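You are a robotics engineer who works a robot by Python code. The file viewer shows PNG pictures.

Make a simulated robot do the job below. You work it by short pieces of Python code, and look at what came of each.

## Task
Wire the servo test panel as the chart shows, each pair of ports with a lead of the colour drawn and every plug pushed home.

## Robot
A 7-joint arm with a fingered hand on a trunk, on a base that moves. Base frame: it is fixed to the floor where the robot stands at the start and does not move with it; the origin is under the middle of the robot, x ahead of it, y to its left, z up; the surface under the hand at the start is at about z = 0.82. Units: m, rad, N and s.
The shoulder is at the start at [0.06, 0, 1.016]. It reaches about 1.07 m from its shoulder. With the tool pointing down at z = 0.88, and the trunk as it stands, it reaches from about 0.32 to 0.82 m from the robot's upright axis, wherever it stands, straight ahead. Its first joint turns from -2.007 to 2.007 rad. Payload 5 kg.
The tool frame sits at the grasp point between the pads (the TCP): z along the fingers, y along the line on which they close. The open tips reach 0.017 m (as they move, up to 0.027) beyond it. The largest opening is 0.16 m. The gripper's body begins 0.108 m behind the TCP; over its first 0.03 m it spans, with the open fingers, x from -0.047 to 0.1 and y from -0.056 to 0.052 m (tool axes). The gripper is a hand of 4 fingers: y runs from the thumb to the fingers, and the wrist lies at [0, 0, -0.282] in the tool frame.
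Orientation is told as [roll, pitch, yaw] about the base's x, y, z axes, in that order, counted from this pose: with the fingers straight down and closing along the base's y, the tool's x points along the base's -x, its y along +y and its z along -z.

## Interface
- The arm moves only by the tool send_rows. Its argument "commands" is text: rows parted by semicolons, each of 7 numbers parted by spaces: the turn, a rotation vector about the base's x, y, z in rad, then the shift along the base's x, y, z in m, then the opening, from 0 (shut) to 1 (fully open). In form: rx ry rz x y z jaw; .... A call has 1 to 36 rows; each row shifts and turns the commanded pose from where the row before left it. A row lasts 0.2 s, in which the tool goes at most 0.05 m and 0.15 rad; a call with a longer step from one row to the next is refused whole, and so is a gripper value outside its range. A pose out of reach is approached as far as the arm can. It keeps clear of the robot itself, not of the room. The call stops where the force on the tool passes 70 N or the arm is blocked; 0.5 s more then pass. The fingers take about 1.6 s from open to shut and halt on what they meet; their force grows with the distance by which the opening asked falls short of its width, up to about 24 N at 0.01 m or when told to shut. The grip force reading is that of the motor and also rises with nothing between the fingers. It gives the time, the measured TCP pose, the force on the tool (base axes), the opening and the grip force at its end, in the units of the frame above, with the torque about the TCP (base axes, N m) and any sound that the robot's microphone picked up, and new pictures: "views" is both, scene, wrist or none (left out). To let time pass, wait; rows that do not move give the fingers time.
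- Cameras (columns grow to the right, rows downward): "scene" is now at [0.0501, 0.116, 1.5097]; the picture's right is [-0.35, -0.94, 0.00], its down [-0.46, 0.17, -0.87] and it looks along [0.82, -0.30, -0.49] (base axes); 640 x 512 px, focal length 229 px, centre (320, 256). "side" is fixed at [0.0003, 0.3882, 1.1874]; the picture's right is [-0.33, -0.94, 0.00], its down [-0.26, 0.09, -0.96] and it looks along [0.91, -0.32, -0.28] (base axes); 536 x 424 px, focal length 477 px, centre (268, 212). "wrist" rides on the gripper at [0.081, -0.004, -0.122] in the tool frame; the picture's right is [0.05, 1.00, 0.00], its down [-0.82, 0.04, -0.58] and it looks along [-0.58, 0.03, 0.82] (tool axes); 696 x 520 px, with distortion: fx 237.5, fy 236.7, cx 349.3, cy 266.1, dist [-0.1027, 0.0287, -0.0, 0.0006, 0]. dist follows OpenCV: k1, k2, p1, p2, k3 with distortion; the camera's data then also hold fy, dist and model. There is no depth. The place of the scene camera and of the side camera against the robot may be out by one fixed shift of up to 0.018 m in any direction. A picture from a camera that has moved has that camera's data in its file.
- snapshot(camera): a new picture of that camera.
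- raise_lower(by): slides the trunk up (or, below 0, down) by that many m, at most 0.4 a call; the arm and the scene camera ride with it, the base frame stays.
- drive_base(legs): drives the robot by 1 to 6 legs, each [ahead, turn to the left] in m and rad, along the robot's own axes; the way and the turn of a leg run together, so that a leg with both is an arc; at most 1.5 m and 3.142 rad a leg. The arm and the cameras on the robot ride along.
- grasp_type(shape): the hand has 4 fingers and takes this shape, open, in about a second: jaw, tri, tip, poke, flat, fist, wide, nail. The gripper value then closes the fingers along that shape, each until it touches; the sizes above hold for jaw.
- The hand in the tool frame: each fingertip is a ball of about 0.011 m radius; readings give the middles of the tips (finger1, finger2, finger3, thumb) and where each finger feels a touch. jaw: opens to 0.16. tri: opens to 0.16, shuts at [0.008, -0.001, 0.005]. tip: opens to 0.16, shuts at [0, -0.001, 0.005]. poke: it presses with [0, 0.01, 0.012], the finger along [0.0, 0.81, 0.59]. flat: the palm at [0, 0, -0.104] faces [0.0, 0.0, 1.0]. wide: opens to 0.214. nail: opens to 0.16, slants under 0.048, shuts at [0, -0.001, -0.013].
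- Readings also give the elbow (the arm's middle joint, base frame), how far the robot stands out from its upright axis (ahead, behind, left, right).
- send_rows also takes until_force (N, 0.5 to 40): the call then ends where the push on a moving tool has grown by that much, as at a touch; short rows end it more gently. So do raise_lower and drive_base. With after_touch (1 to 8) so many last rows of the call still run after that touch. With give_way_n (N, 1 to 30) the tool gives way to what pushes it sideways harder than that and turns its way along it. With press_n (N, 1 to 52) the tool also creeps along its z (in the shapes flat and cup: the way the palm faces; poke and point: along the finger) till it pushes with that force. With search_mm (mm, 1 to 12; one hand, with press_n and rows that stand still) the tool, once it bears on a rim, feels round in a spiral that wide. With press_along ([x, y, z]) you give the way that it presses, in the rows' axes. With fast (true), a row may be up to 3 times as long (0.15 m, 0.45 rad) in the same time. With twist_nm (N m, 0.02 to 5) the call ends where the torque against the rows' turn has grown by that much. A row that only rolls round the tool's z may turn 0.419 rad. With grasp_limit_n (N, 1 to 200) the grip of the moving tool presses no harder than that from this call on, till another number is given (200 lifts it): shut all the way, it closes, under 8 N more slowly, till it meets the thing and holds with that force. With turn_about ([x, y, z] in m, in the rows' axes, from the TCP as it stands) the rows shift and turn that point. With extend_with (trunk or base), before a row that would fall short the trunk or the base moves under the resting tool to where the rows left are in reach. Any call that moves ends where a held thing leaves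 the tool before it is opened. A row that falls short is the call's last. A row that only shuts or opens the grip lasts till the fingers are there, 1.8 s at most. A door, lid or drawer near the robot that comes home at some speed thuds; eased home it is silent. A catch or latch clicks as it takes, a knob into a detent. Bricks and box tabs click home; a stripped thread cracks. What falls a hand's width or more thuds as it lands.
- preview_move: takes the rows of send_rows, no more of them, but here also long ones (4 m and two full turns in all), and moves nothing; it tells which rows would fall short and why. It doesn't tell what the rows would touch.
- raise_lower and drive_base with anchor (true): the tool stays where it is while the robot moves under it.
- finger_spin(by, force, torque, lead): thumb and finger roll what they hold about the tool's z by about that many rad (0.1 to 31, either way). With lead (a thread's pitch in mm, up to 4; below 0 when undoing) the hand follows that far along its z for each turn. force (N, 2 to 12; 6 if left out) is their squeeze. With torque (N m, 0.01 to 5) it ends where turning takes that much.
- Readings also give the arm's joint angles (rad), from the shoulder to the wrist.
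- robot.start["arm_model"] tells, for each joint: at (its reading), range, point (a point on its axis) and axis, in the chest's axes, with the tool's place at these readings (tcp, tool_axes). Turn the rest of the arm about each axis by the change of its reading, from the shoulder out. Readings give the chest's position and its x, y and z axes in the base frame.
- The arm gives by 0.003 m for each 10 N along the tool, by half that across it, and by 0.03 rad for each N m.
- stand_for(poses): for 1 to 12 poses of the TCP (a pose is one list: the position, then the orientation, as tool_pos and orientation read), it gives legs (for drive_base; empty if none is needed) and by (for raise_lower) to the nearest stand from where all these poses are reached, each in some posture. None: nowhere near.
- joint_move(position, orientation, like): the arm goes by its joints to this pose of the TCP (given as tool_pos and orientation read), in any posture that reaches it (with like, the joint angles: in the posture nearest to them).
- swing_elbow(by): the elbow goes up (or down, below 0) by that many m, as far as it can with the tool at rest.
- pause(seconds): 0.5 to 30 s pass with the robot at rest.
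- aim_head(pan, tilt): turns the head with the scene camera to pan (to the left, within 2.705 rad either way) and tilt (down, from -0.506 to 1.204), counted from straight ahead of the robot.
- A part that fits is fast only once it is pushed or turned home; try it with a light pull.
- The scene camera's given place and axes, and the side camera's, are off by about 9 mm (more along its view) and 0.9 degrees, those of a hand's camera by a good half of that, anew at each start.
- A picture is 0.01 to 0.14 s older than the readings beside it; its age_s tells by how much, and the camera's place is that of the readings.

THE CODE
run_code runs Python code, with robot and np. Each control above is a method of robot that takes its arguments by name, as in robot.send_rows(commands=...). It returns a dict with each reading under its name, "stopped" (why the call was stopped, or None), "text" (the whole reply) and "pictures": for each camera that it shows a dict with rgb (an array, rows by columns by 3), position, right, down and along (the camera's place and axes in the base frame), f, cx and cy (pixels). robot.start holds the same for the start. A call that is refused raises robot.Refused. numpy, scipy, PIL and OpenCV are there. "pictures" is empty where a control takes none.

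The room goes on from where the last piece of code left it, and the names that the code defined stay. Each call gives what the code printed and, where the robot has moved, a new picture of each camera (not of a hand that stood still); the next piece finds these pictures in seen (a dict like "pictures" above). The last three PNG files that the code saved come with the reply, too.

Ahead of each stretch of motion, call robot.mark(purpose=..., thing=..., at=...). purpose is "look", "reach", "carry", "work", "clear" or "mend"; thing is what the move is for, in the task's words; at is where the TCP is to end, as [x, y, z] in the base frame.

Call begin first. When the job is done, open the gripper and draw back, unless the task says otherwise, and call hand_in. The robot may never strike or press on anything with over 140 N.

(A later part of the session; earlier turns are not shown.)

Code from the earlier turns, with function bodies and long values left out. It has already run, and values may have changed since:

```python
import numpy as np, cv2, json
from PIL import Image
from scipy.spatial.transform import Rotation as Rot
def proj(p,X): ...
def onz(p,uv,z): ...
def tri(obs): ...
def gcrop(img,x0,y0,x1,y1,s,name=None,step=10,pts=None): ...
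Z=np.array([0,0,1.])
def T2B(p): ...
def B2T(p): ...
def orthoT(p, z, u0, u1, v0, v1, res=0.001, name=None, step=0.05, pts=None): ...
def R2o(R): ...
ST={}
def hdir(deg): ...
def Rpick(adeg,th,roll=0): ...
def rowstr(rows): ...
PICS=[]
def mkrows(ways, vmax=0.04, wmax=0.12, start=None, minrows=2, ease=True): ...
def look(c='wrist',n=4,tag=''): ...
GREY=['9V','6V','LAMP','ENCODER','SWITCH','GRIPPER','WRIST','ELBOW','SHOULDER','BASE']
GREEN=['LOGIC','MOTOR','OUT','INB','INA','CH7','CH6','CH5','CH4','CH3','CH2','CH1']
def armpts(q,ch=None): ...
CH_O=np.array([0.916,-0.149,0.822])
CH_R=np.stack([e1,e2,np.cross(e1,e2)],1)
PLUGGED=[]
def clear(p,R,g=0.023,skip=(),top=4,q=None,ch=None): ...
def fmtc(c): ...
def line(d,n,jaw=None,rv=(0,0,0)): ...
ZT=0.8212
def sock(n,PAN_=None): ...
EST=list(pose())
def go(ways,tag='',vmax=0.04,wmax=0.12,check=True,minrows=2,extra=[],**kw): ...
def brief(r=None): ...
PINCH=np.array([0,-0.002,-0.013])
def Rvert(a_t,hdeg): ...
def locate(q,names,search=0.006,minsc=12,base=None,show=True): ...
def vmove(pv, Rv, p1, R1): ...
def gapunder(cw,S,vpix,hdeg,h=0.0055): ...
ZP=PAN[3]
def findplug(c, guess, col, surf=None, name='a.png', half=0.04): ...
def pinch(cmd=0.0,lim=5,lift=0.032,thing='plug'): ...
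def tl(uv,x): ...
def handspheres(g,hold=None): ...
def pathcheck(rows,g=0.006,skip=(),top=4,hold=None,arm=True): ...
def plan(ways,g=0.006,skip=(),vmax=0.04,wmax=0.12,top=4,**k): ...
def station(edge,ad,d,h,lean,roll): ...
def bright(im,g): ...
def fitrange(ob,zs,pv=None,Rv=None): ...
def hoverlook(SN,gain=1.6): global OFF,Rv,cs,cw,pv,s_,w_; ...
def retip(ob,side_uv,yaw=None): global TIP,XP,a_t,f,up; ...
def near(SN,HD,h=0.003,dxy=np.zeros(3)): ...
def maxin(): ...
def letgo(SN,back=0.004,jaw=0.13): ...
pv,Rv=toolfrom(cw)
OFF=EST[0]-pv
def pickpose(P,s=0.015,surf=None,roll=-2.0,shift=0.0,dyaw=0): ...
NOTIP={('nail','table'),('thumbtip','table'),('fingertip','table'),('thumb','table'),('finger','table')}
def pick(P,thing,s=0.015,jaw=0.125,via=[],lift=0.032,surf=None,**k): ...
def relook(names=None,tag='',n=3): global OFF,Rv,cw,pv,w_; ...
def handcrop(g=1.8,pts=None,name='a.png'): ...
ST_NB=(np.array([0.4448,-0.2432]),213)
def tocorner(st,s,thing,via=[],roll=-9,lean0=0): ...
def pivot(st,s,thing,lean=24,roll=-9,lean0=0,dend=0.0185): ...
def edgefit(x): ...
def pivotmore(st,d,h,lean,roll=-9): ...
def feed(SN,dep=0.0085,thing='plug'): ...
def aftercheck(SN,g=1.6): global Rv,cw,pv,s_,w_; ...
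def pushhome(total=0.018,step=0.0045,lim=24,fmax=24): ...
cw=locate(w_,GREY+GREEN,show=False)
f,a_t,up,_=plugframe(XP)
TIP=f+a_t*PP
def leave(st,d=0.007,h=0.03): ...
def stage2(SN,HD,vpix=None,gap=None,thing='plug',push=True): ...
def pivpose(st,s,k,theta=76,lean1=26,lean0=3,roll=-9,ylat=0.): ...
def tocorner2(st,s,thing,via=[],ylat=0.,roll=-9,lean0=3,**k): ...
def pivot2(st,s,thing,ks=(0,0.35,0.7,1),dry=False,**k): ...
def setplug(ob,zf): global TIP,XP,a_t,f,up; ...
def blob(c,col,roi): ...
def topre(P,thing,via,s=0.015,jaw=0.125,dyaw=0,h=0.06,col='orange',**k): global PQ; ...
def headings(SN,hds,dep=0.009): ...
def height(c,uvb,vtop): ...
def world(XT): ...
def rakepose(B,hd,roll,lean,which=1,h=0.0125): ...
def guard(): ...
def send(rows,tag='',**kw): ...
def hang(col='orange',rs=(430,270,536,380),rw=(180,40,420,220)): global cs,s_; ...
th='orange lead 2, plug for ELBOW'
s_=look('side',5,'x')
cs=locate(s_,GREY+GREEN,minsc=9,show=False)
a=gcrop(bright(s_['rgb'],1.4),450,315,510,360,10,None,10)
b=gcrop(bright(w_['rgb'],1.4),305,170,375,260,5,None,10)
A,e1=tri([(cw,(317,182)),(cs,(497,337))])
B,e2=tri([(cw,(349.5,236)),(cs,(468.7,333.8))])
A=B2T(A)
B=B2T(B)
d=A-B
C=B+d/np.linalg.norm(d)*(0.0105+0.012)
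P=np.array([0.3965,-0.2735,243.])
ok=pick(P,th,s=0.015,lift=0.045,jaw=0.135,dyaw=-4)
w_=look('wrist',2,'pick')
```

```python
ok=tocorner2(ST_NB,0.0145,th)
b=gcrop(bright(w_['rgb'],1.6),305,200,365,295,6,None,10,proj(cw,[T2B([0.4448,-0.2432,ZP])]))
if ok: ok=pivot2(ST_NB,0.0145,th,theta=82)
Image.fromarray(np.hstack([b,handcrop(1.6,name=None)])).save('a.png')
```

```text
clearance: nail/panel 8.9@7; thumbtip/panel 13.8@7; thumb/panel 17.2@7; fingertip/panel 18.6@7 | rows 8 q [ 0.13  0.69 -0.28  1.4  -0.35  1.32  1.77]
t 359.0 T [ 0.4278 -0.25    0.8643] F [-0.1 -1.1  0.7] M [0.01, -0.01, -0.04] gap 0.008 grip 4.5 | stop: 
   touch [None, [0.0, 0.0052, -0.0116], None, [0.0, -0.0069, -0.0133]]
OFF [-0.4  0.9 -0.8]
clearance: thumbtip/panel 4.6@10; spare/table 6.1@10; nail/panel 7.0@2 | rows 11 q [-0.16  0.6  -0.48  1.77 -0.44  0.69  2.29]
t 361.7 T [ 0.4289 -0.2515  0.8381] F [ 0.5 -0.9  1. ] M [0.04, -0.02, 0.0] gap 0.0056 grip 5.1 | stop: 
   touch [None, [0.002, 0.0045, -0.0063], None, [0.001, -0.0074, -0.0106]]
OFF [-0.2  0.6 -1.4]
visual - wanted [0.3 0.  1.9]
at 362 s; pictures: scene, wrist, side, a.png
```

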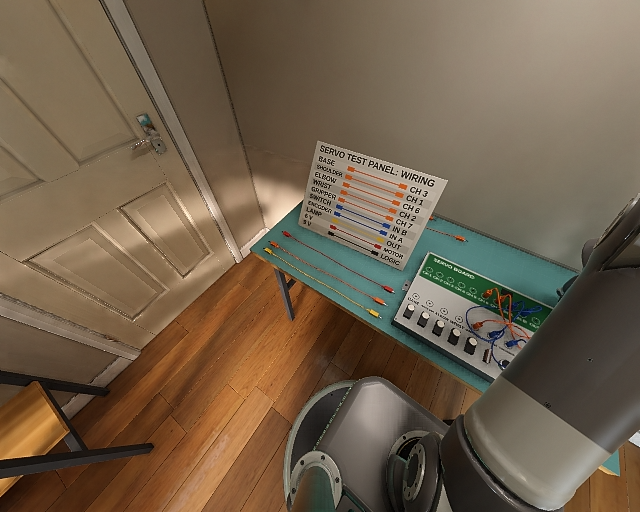

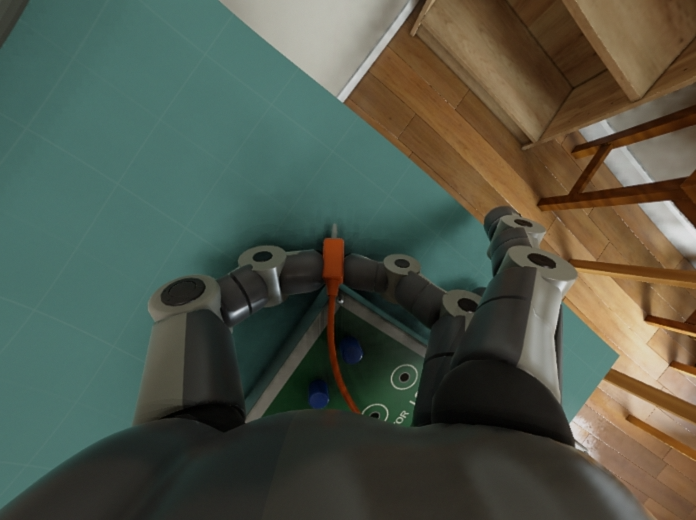

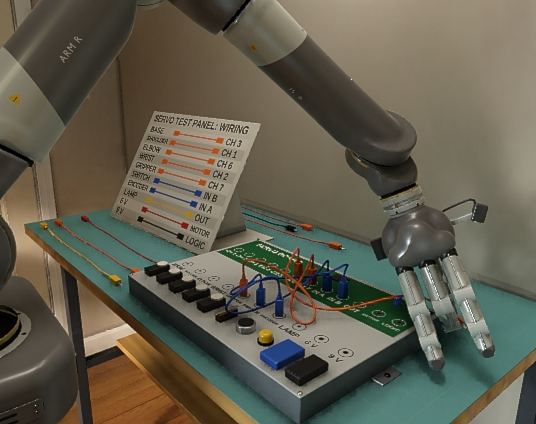

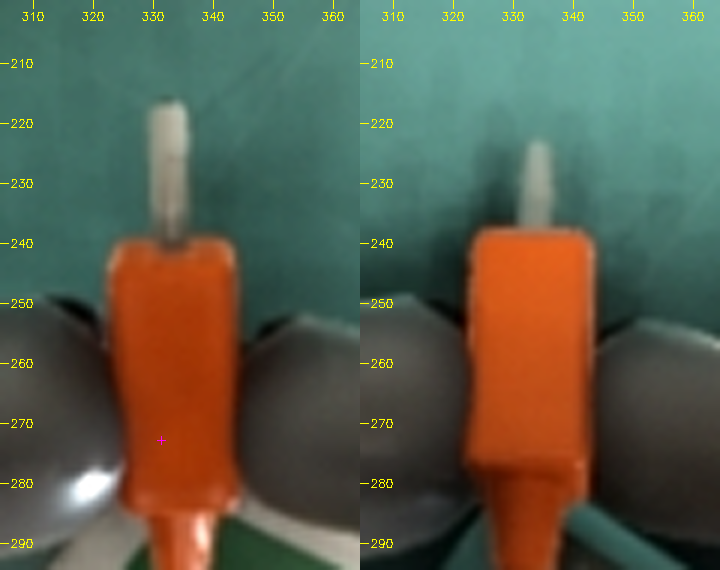

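```python
def pivotto(st,d,h,lean=26,roll=-9,ylat=0.,thing='plug'):
    pw,Rw=station(st[0],st[1],d,h,lean,roll); pw=pw-OFF*[1,1,0]+hdir(st[1]-90)*ylat; p1_,R1_=vmove(pv,Rv,pw,Rw)
    print('step',(B2T(p1_-EST[0])*1e3).round(1),fmtc(clear(pw,Rw,0.006,top=3)))
    robot.mark(purpose='work',thing=thing,at=list(p1_)); send(mkrows([(p1_,R1_,0.)],0.002,0.05,start=tuple(EST)),until_force=4.5); brief(); relook(tag='pivot')
pivotto(ST_NB,0.0165,-0.0203,thing=th); handcrop(1.6)
```

```text
step [ 1.6  1.2 -3.6] thumbtip/panel 4.1; spare/table 4.3; fingertip/panel 5.5
t 363.1 T [ 0.4293 -0.2492  0.8348] F [ 0.1 -0.5  0.9] M [0.02, 0.02, -0.05] gap 0.0056 grip 4.7 | stop: 
   touch [None, [0.0007, 0.0038, -0.0074], None, [0.0011, -0.0075, -0.011]]
OFF [-0.3  1.1 -0.1]
at 363 s; pictures: scene, wrist, side, a.png
```

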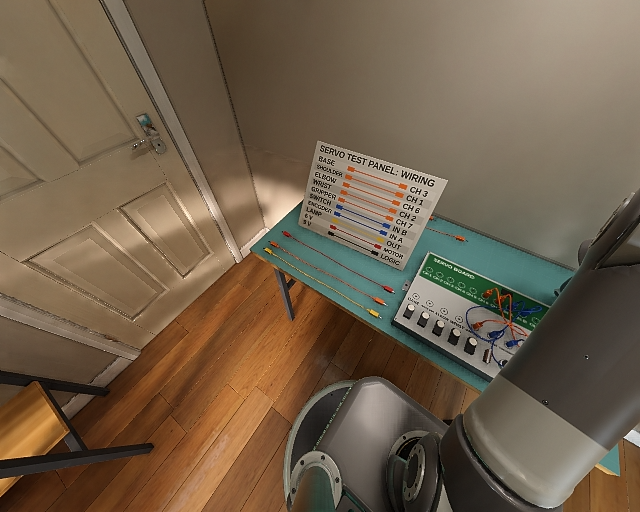

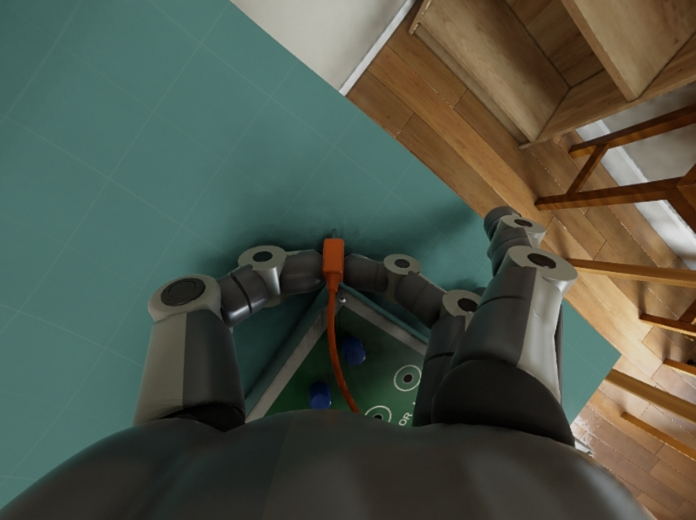

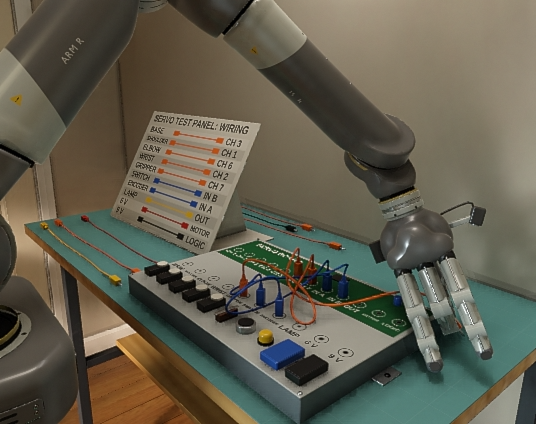

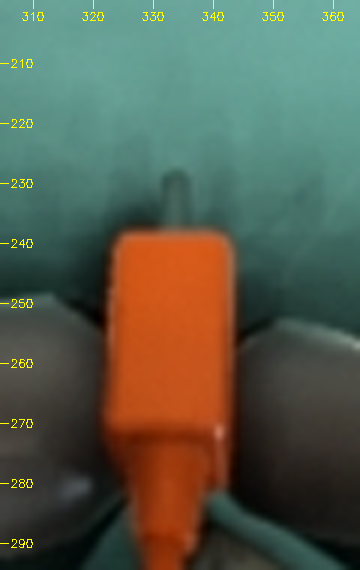

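```python
ob={'tip':(333.9,228.0),'ft':(333.4,237.8),'rt':(332.3,271.3)}
fitrange(ob,[0.002,0.004,0.006],pv,Rv); setplug(ob,0.0035)
headings('ELBOW',(-90,-70,-48,-20,0,20,40,60,75))
```

```text
zf 2 theta 72.2 yaw -2.0 s 16.7 up -3.1 res 0.91 tip over table 4.5
zf 4 theta 71.4 yaw -2.0 s 18.3 up -1.2 res 0.97 tip over table 2.4
zf 6 theta 70.5 yaw -1.9 s 19.9 up 0.8 res 1.04 tip over table 0.3
TIP [12.  -3.2 18. ] axis [ 0.32 -0.03  0.95]
-90 spare/panel -7.6; spare/parts -2.8; spare/plug GRIPPER 8.4; nail/panel 9.9 || open spare/panel 7.9; spare/plug SWITCH 9.2 || home spare/parts -1.8; spare/panel 8.5
-70 spare/panel -7.6; spare/plug GRIPPER -6.1; spare/plug SWITCH -0.8; nail/panel 9.9 || open spare/plug SWITCH -1.6; spare/panel 7.9 || home spare/plug GRIPPER -6.5; spare/plug SWITCH 1.6
-48 spare/panel -7.6; thumb/parts 4.1; nail/panel 9.9; thumbtip/panel 12.9 || open spare/plug CH6 -7.3; thumb/parts 2.2 || home spare/panel 8.5; thumb/parts 14.9
-20 spare/panel -7.6; thumb/parts 0.0; nail/panel 9.9; thumbtip/panel 12.9 || open spare/plug CH6 -3.8; thumb/parts -0.6 || home spare/panel 8.5; thumb/parts 12.4
0 spare/panel -7.6; thumb/parts -0.0; nail/panel 9.9; thumbtip/panel 12.9 || open thumb/parts -0.8; spare/panel 7.9 || home spare/panel 8.5; thumb/parts 12.0
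20 spare/panel -7.6; thumb/parts -0.0; nail/panel 9.9; thumbtip/panel 12.9 || open thumb/parts -0.6; spare/panel 7.9 || home spare/panel 8.5; thumb/parts 12.4
40 spare/panel -7.6; thumb/parts 1.8; nail/panel 9.9; thumbtip/panel 12.9 || open thumb/parts 0.4; spare/panel 7.9 || home spare/panel 8.5; thumb/parts 13.6
60 spare/panel -7.6; thumb/parts 8.7; nail/panel 9.9; thumbtip/panel 12.9 || open thumb/parts 6.9; nail/panel 9.7 || home spare/panel 8.5; thumb/parts 18.2
75 spare/panel -7.6; nail/panel 9.9; thumbtip/panel 12.9; thumb/plug GRIPPER 13.4 || open nail/panel 9.7; thumb/plug GRIPPER 11.2 || home spare/panel 8.5; thumb/plug GRIPPER 17.4
at 363 s; pictures: none, as the robot has not moved
```

```python
SN='ELBOW'; HD=42; S=sock(SN); Ri=Rvert(a_t,HD); ph=S+Z*0.018-Ri@TIP+OFF
ways=leave(ST_NB)+[(T2B([0.50,-0.17,ZP+0.125]),Rpick(-90,8,0),0.),(T2B([0.67,-0.08,ZP+0.135]),Rpick(5,-4,0),0.),(ph+Z*0.05,Ri,0.),(ph,Ri,0.)]
rows=plan(ways,vmax=0.03,wmax=0.135,top=4)
dry=robot.preview_move(commands=rowstr(mkrows([(ph-Z*0.02,Ri,0.)],1,10,start=tuple(EST),minrows=1,ease=False)[:36]))['text']; print(dry[:150])
W=ph-Z*0.02-Ri[:,2]*0.282; print('wrist-shoulder',np.linalg.norm(W-armpts(ST['joint angles'])[1]))
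if rows is not None:
    robot.mark(purpose='carry',thing=th,at=list(ph)); send(rows); brief(); hoverlook(SN); print(B2T(ST['elbow']),np.round(ST['joint angles'],2))
```

```text
clearance: thumbtip/panel 7.9@0; spare/table 11.1@0; thumb/panel 11.3@0; fingertip/panel 11.5@0 | rows 30 q [ 0.01 -0.06  0.41  2.39 -0.62  0.81 -0.31]
would fall short: row 18, 19, 20, 21 (row 18: the arm would meet the robot's body; short by 0.016 m and 0.14 rad; another posture of the arm reaches t
wrist-shoulder 0.352132413758754
t 369.5 T [ 0.7518 -0.063   0.8943] F [ 0.1 -0.6  0.3] M [-0.04, 0.0, 0.05] gap 0.0051 grip 4.7 | stop: 
   touch [None, [0.0007, 0.0053, -0.0086], None, [0.003, -0.0068, -0.008]]
located wrist ['WRIST', 'ELBOW', 'SHOULDER', 'BASE', 'CH3', 'CH2'] shift [-1.1  0.2 -0.8] rot [-1.8  0.8 -0.2] rms 0.05
tip rel socket [ 1.3  1.  17.8] tilt [ 0.1 -0.1]
[0.7088 0.2981 1.4054] [-0.04 -0.06  0.36  2.39 -0.62  0.81 -0.3 ]
at 370 s; pictures: scene, wrist, side, a.png
```

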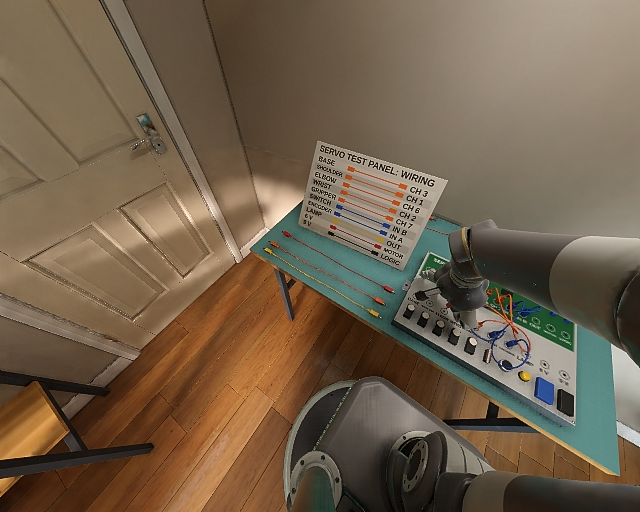

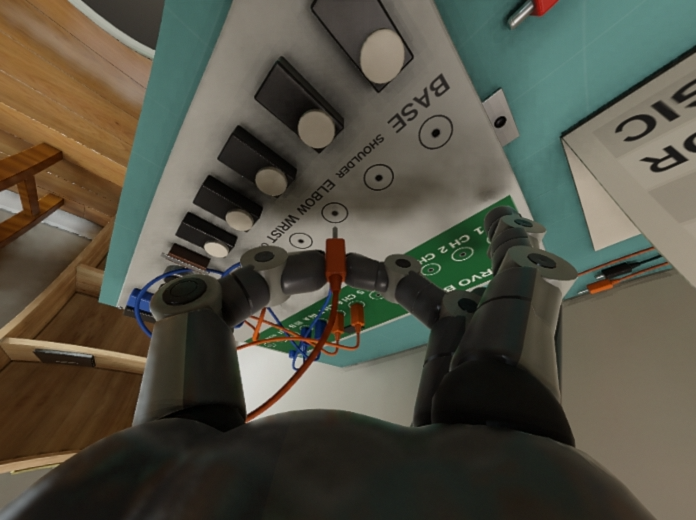

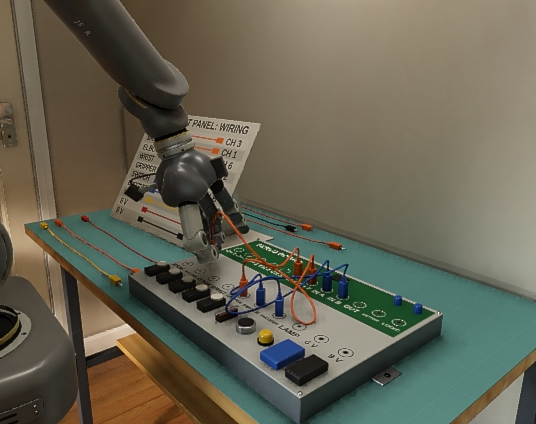

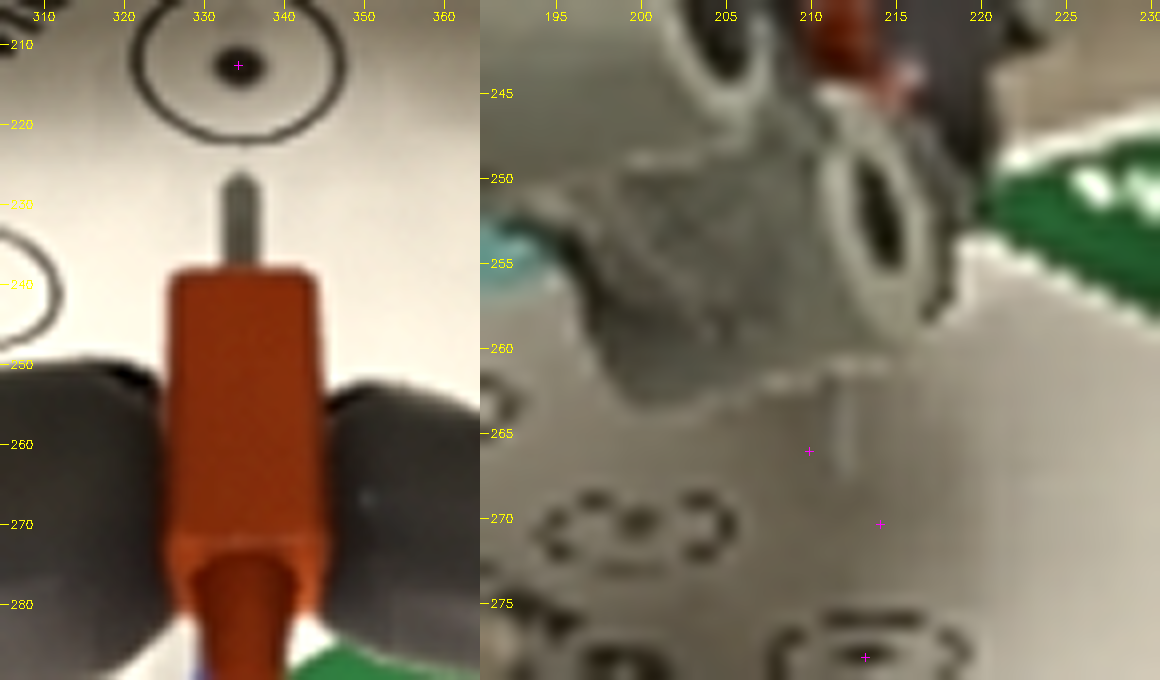

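```python
ob={'tip':(334.6,226.0),'ft':(334.9,238.0),'rt':(335.4,272.0)}
retip(ob,(212.1,267.8)); print(a_t)
def turned(dth):
    Ry=Rot.from_rotvec([0,-np.radians(dth),0]).as_matrix(); return PINCH+Ry@(TIP-PINCH),Ry@a_t
def near2(SN,HD,tilt=4,h=0.003):
    S=sock(SN); Ri=Rvert(turned(tilt)[1],HD); p1_,R1_=vmove(pv,Rv,S+Z*h-Ri@TIP,Ri)
    robot.mark(purpose='carry',thing='plug to '+SN,at=list(p1_))
    return go([(p1_+Z*0.004,R1_,0.0),(p1_,R1_,0.0)],vmax=0.007,wmax=0.04,minrows=2,check=True)
print(turned(15))
near2(SN,HD,4); hoverlook(SN); print(maxin())
```

```text
tip in tool [12.8 -2.4 18.2] [array([0.5, 1.2]), array([-0.4,  0.4])]
front [ 7.6 -1.7  4. ] theta 68.2 yaw -3.8 tip [13.3 -2.7 18.1] pinch s 18.5 up -0.7 sd [0.2 0.1 0.1 0.8 0.4] res [ 0.1 -1.  -0.   1.7 -0.  -0.8 -0.  -0.8]
[ 0.3707 -0.0657  0.9264]
(array([ 0.0043, -0.0024,  0.0204]), array([ 0.1183, -0.0657,  0.9908]))
t 370.8 T [ 0.7477 -0.0627  0.8804] F [-0.6  0.1  0.9] M [0.01, 0.0, 0.03] gap 0.0051 grip 5.0 | stop: 
   touch [None, [0.0014, 0.0053, -0.0093], None, [0.0025, -0.0068, -0.0083]]
located wrist ['ELBOW', 'SHOULDER', 'BASE', 'CH5', 'CH3', 'CH2'] shift [-1.  -0.3 -0.5] rot [-1.9  1.6  3.3] rms 0.05
tip rel socket [-0.9  0.8  3.6] tilt [2.6 2.6]
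0.005667524376685568
at 371 s; pictures: scene, wrist, side, a.png
```

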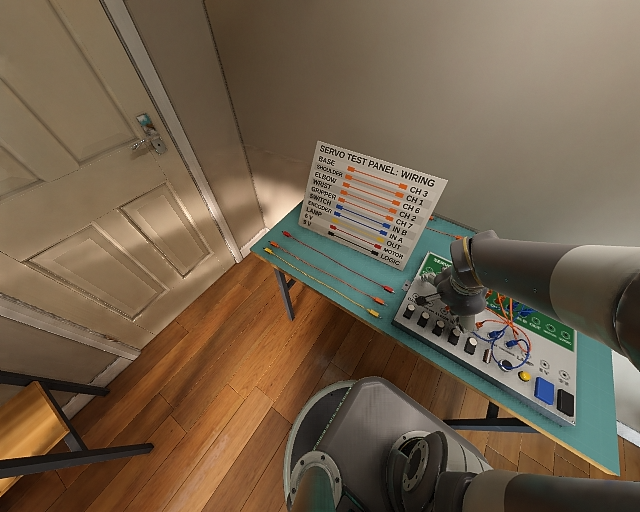

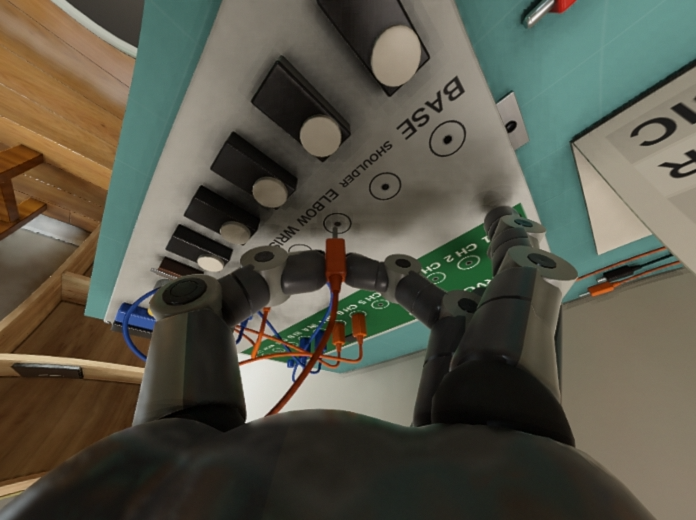

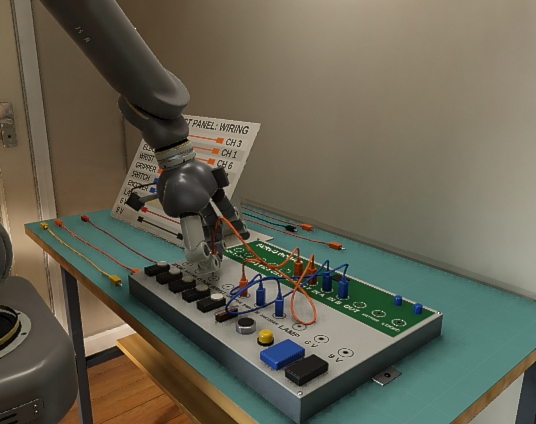

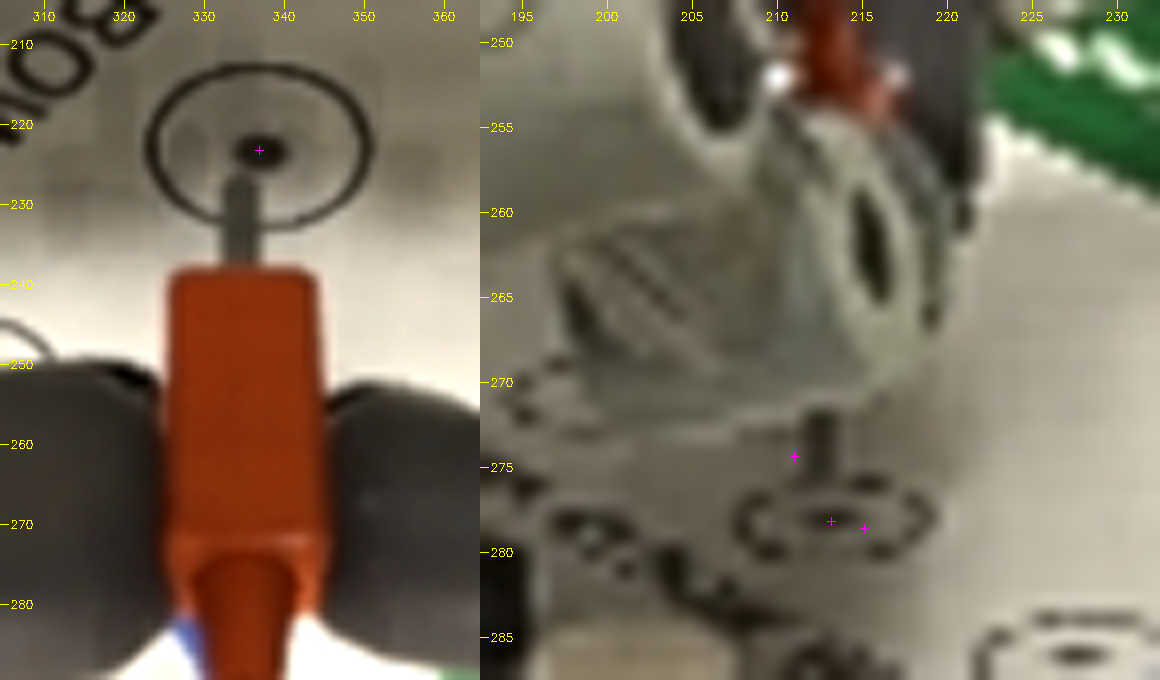

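```python
def feed2(SN,HD,dth=14,dep=0.0085,thing='plug'):
    global TIP,a_t
    S=sock(SN); T=pv+Rv@TIP; d=S-T; hgt=-d[2]; d[2]=0; o=EST[0]-pv; dR=EST[1]@Rv.T
    T2,a2=turned(dth); R2=Rvert(a2,HD); p2=S-Z*dep-R2@T2
    robot.mark(purpose='work',thing=thing+' into '+SN,at=list(p2))
    r=send(line(d-Z*0.0005,2,0.0)+line(-Z*(hgt+0.0037),4,0.0),until_force=3); brief()
    if r['stopped'] or r['contact_force'][2]>3: print('NOT IN'); return False
    r=send(mkrows([(p2+o,dR@R2,0.)],0.002,0.05,start=tuple(EST)),until_force=6); brief(); TIP,a_t=T2,a2; return True
ok=feed2(SN,HD,15,0.009,'orange plug'); aftercheck(SN)
```

```text
t 372.4 T [ 0.7493 -0.0637  0.8739] F [ 0.4 -0.7  1.1] M [-0.04, 0.0, -0.02] gap 0.0052 grip 4.8 | stop: 
   touch [None, [0.0014, 0.0045, -0.006], None, [0.0, -0.0063, -0.0126]]
t 374.2 T [ 0.7523 -0.0605  0.8697] F [-1.3 -0.1  3.3] M [0.02, -0.02, 0.02] gap 0.0055 grip 5.0 | stop: 
   touch [None, [0.0006, 0.0059, -0.0067], None, [0.0015, -0.006, -0.0059]]
tip rel socket [-0.6  0.2 -8.4]
at 374 s; pictures: scene, wrist, side, a.png
```

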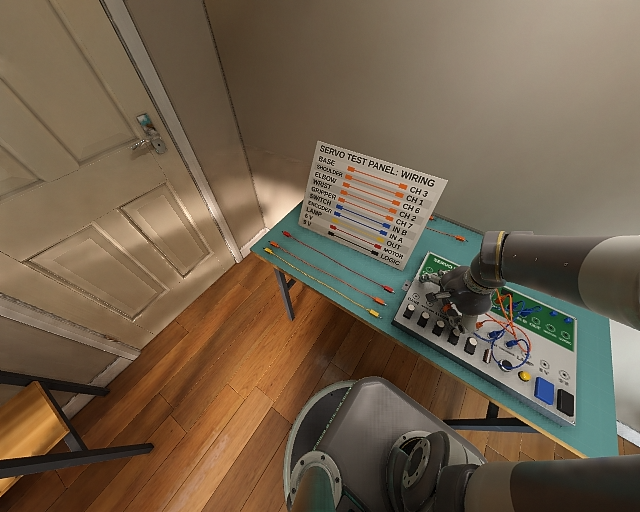

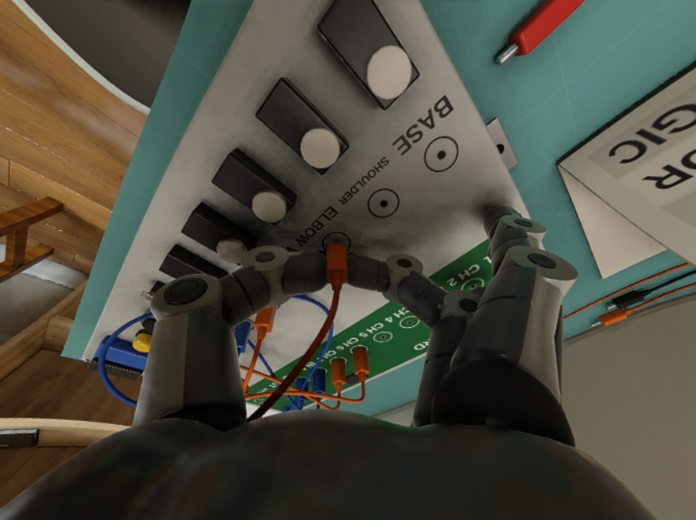

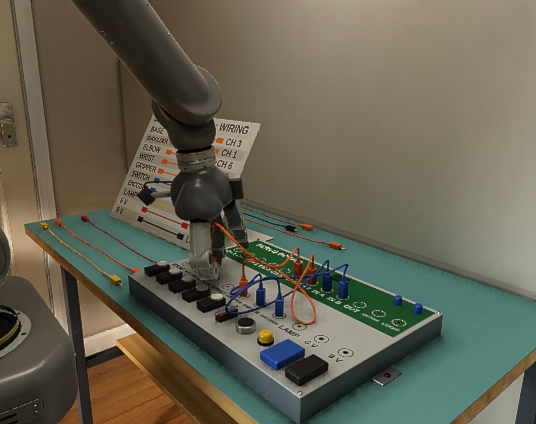

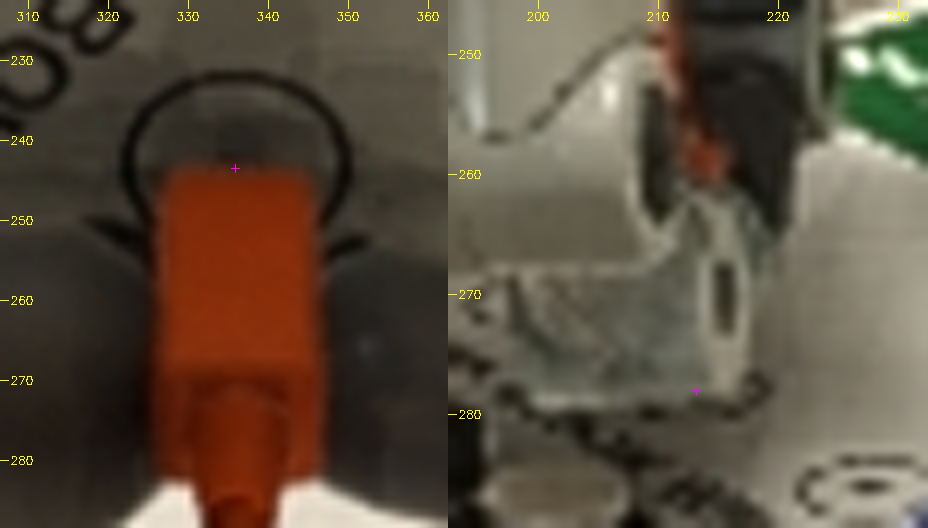

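```python
cw_red=cw
print(stage2(SN,HD,243.5,thing='orange plug')); aftercheck(SN,1.8)
```

```text
gap 7.6
clearance: thumb/parts 1.1@0; nail/panel 12.0@0; thumbtip/panel 13.8@0 | rows 6 q [ 0.04  0.05  0.26  2.25 -0.28  0.99 -0.82]
t 378.6 T [ 0.7546 -0.059   0.889 ] F [0.1 0.2 0.6] M [0.01, -0.03, 0.0] gap 0.0028 grip 3.8 | stop: 
   mean force [0.0, 0.21, 0.6]
   touch [None, [0.0018, 0.0058, -0.0026], None, [0.0023, -0.0078, -0.0036]]
  F [-0.1 -0.4  4.9] z 0.8860  
  F [-0.7 -0.1  7.9] z 0.8826  
  F [-0.6  0.3  8.7] z 0.8771 snap 
  F [-1.3  2.  13.5] z 0.8769
True
tip rel socket [2.7 2.7 1.6]
at 382 s; pictures: scene, wrist, side, a.png
```

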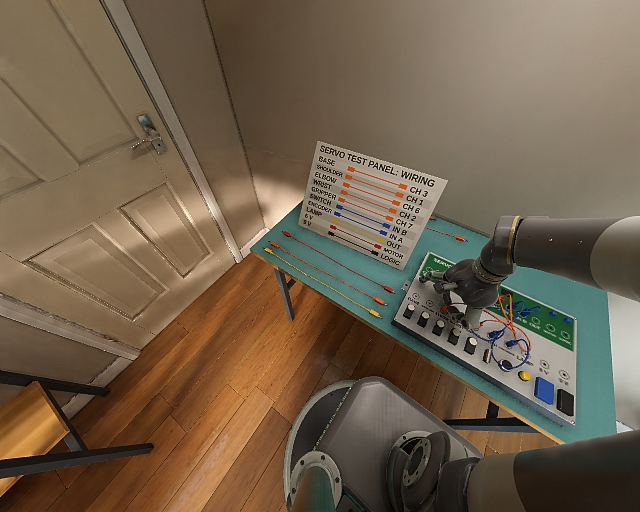

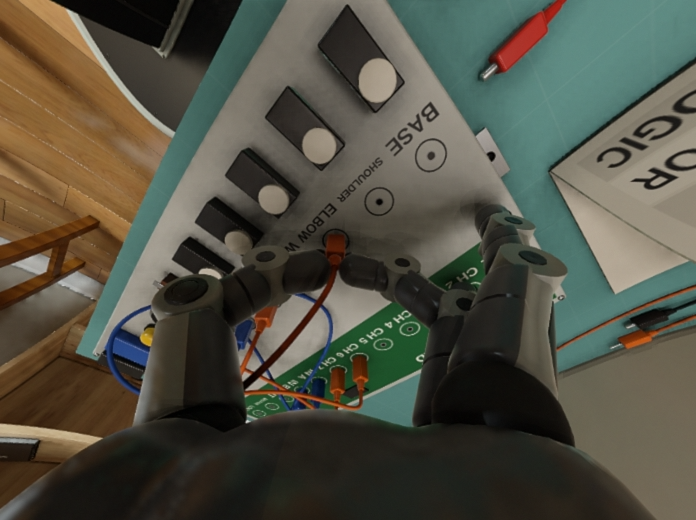

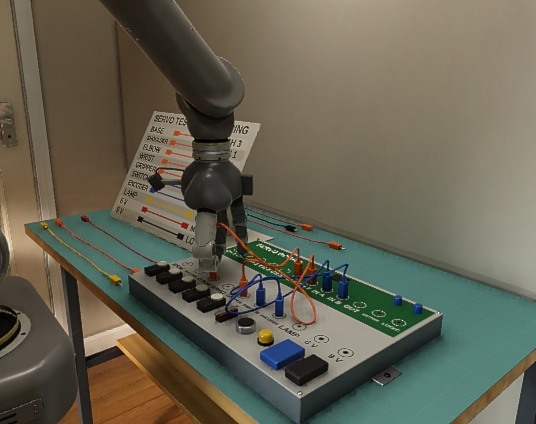

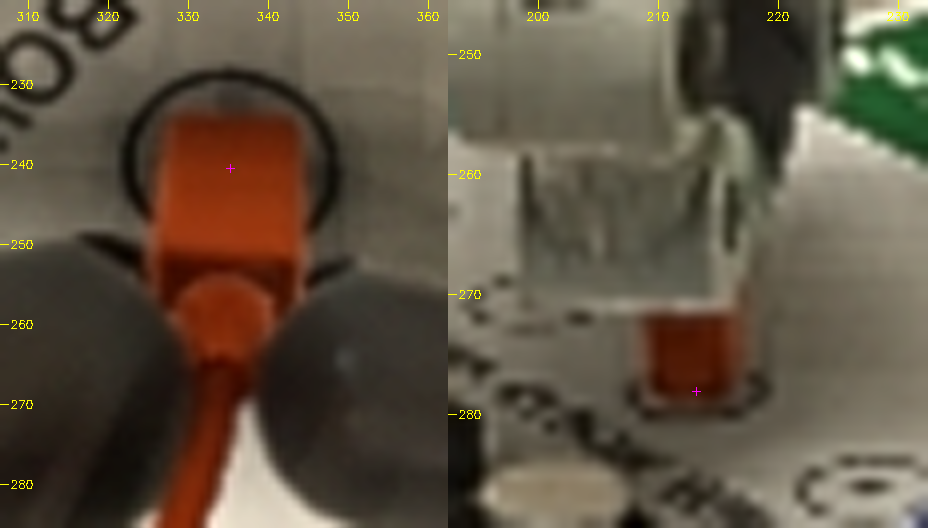

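```python
print('gap',gapunder(cw,S,233.7,HD)); PLUGGED.append('ELBOW')
w_=look('wrist',6,'red'); cw=locate(w_,GREY+GREEN); s_=look('side',6,'red'); cs=locate(s_,GREY+GREEN,minsc=9,show=False)
a=orthoT(dict(cw,rgb=bright(cw['rgb'],1.4)),ZT+0.006,0.86,0.97,-0.08,-0.01,res=0.00015,step=0.01)
Image.fromarray(a).save('a.png')
gcrop(bright(cs['rgb'],1.4),20,205,150,300,8,'b.png',10)
gcrop(bright(cw['rgb'],1.4),465,0,575,90,8,'c.png',10)
```

```text
gap 0.03947901874393208
located wrist ['SHOULDER', 'BASE', 'CH7', 'CH6', 'CH5', 'CH4'] shift [ 0.3  1.5 -0.1] rot [-0.3  0.  -0.6] rms 0.07
at 382 s; pictures: a.png, b.png, c.png
```

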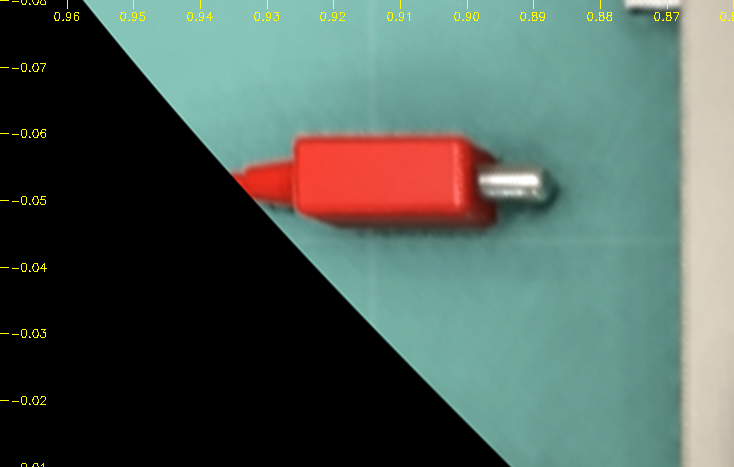

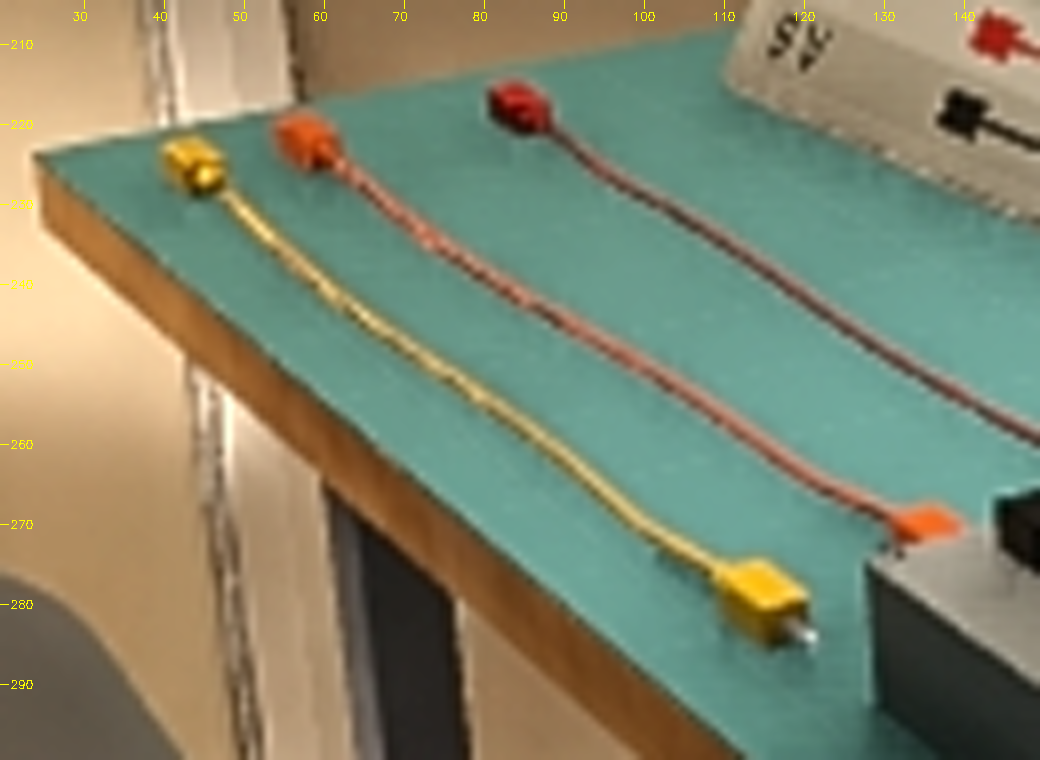

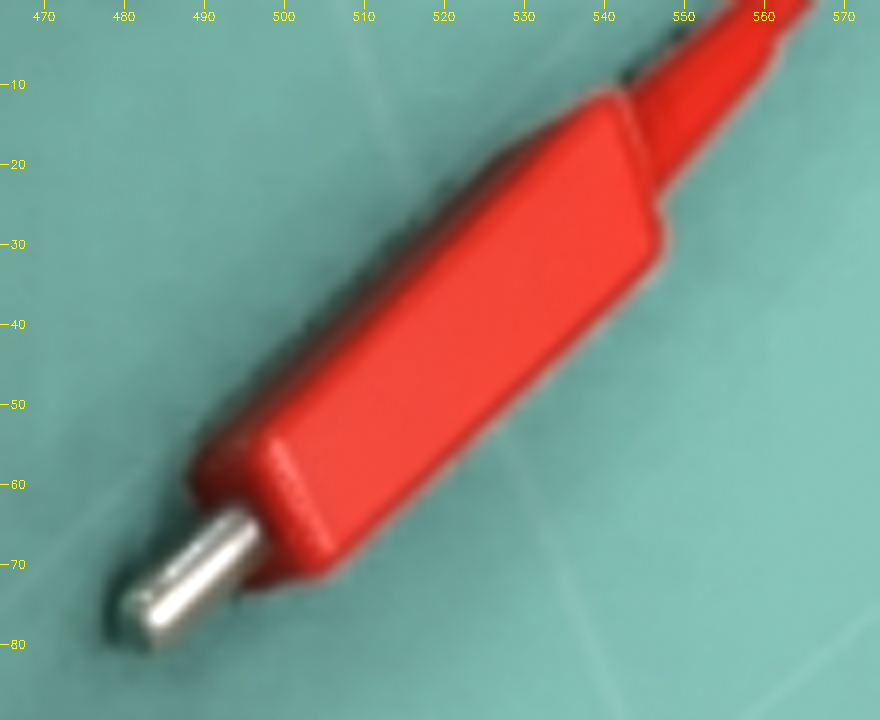

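```python
PR=findplug(cw,np.array([0.9105,-0.0527,180]),'red',name='a.png',half=0.03)
print('O5',B2T(np.ravel(onz(cs,(135.3,270),ZT+0.0115))),'Y',B2T(np.ravel(onz(cs,(115,277.8),ZT+0.0115))),'Ypin',B2T(np.ravel(onz(cs,(121,284),ZT+0.0058))))
sc=look('scene',6,'x'); csc=locate(sc,GREY+GREEN,minsc=5)
orthoT(dict(csc,rgb=bright(csc['rgb'],1.2)),ZT+0.006,0.82,1.40,-0.16,0.10,res=0.0005,name='b.png',step=0.02)
```

```text
red plug at [ 0.9109 -0.0529] dir 179.9 fit 0.87
O5 [0.9194 0.0019 0.8327] Y [0.91   0.0453 0.8327] Ypin [0.8906 0.0433 0.827 ]
located scene ['9V', '6V', 'LAMP', 'ENCODER', 'SWITCH', 'SHOULDER', 'BASE', 'LOGIC', 'MOTOR', 'OUT', 'INB', 'CH1'] shift [-1.  -0.7 -1.3] rot [ 1.1  2.2 -1.3] rms 0.12
at 382 s; pictures: a.png, b.png
```

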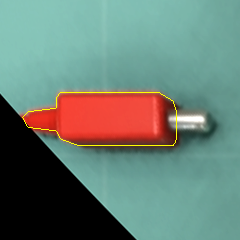

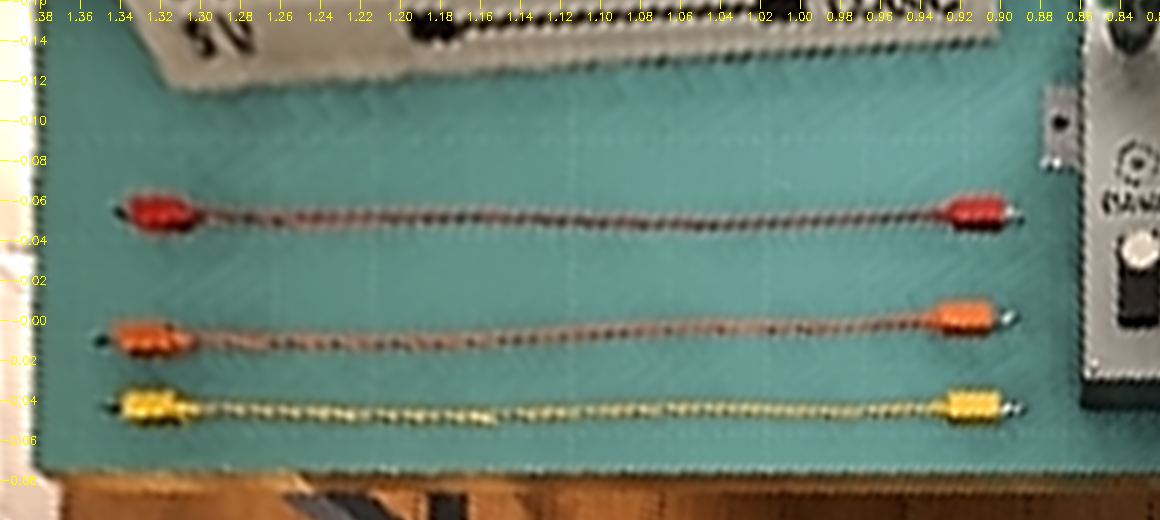

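```python
C=np.array([CH_O+CH_R@np.array(x) for x in ((0,0,0),(.41,0,0),(.41,.305,0),(0,.305,0))]); print(C.round(3))
s0=robot.start['pictures']['side']['rgb']; s1=[p for p in PICS if p['cam']=='side' and p['tag']=='dangle'][-1]
a=gcrop(bright(s0,1.2),100,100,290,262,3,None,20); b=gcrop(bright(s1['rgb'],1.2),100,100,290,262,3,None,20,proj(cs,T2B(C)))
Image.fromarray(np.hstack([a,b])).save('a.png')
gcrop(bright(csc['rgb'],1.2),285,125,475,290,5,'b.png',20,proj(csc,T2B(C)))
gcrop(bright(cw['rgb'],1.4),500,60,696,370,3,'c.png',20,proj(cw,T2B(C[:1])))
```

```text
[[ 0.916 -0.149  0.822]
 [ 1.325 -0.126  0.822]
 [ 1.334 -0.279  1.086]
 [ 0.925 -0.302  1.086]]
at 382 s; pictures: a.png, b.png, c.png
```

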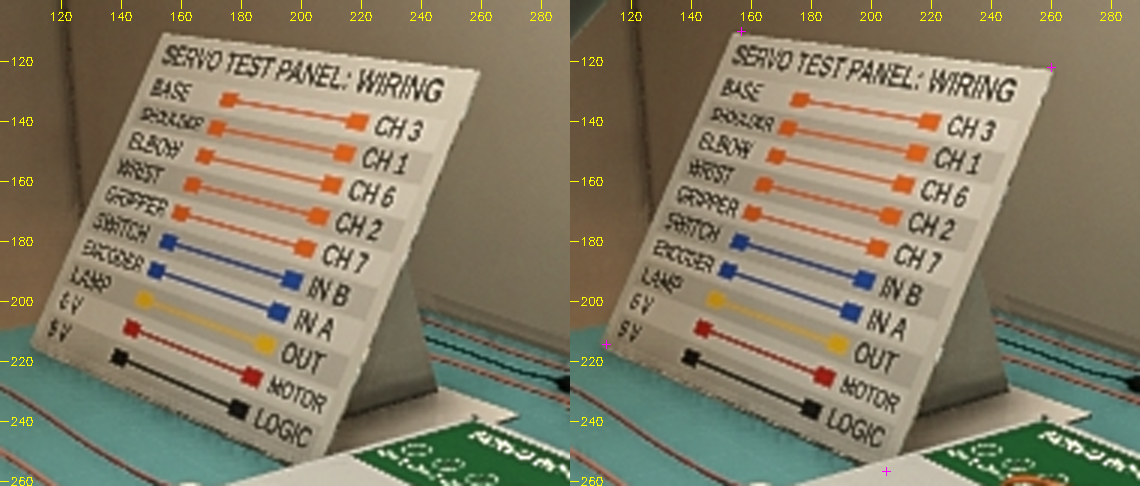

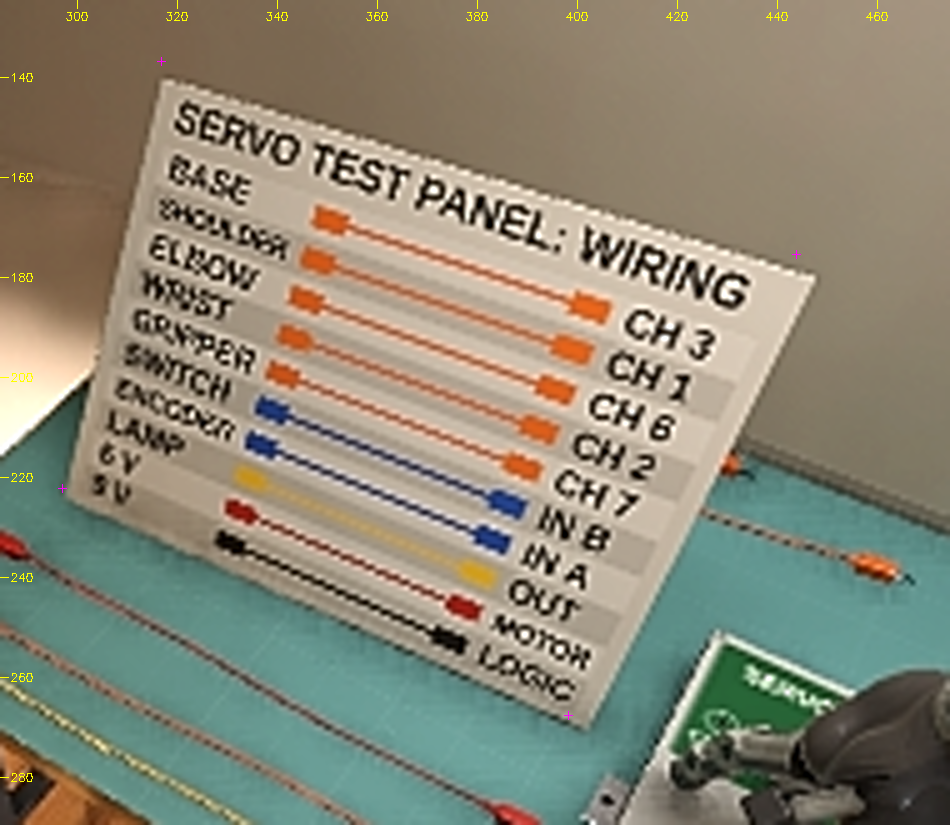

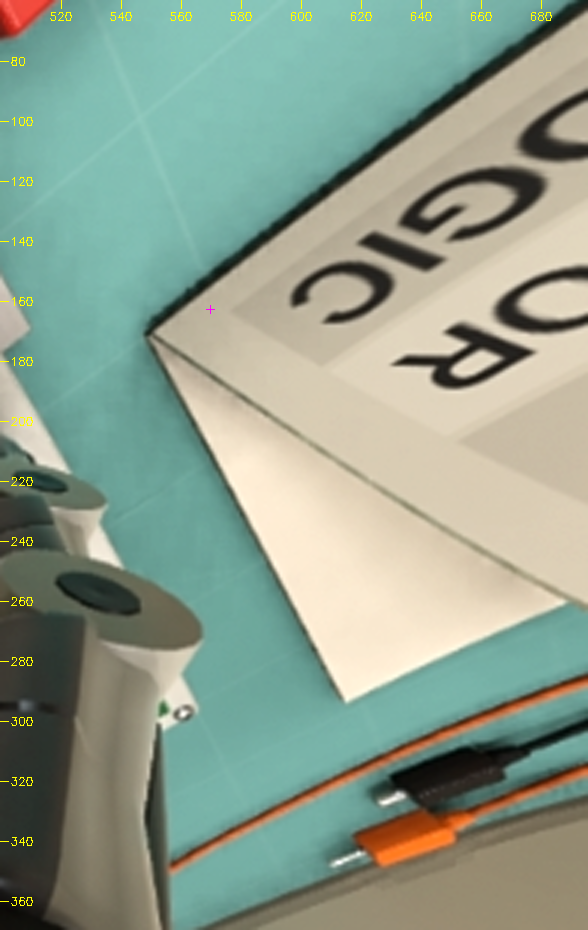

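```python
def T3(*o):
    X,e=tri(list(o)); print(B2T(X).round(4),np.round(e,1).tolist()); return B2T(X)
nb=T3((cw,(549.5,171)),(csc,(401.5,270.3))); nt=T3((csc,(447.8,180)),(cs,(259.7,123.3))); ftp=T3((csc,(317,140.3)),(cs,(154.3,110.5))); fb=T3((csc,(297,223.3)),(cs,(110,215)))
bp=T3((cw,(615,293.5)),(cs,(272,237.5)))
print('K',B2T(np.ravel(onz(cw,(649,319),ZT+.006))),'Kpin',B2T(np.ravel(onz(cw,(625.5,326.5),ZT+.006))),'O4',B2T(np.ravel(onz(cw,(635,339),ZT+.006))),'O4pin',B2T(np.ravel(onz(cw,(610,348.5),ZT+.006))))
PO3=findplug(csc,np.array([0.78,-0.39,180]),'orange',name='a.png')
orthoT(dict(cw,rgb=bright(cw['rgb'],1.5)),ZT+0.005,0.74,1.05,-0.48,-0.25,res=0.0004,name='b.png',step=0.02)
```

```text
[ 0.9026 -0.1459  0.8202] [[0.4, 0.4], [-0.1, 0.1]]
[ 0.9094 -0.2891  1.0848] [[-0.0, 0.0], [0.0, -0.0]]
[ 1.3223 -0.265   1.0848] [[0.3, -0.4], [-0.4, 0.4]]
[ 1.321  -0.1201  0.8227] [[-0.0, 0.1], [0.1, -0.1]]
[ 0.9105 -0.3276  0.8257] [[-0.5, -0.5], [0.1, -0.3]]
K [ 0.9304 -0.4043  0.8272] Kpin [ 0.908  -0.4013  0.8272] O4 [ 0.912  -0.4399  0.8272] O4pin [ 0.8842 -0.4408  0.8272]
orange plug at [ 0.7805 -0.3924] dir 187.9 fit 0.82
at 382 s; pictures: a.png, b.png
```

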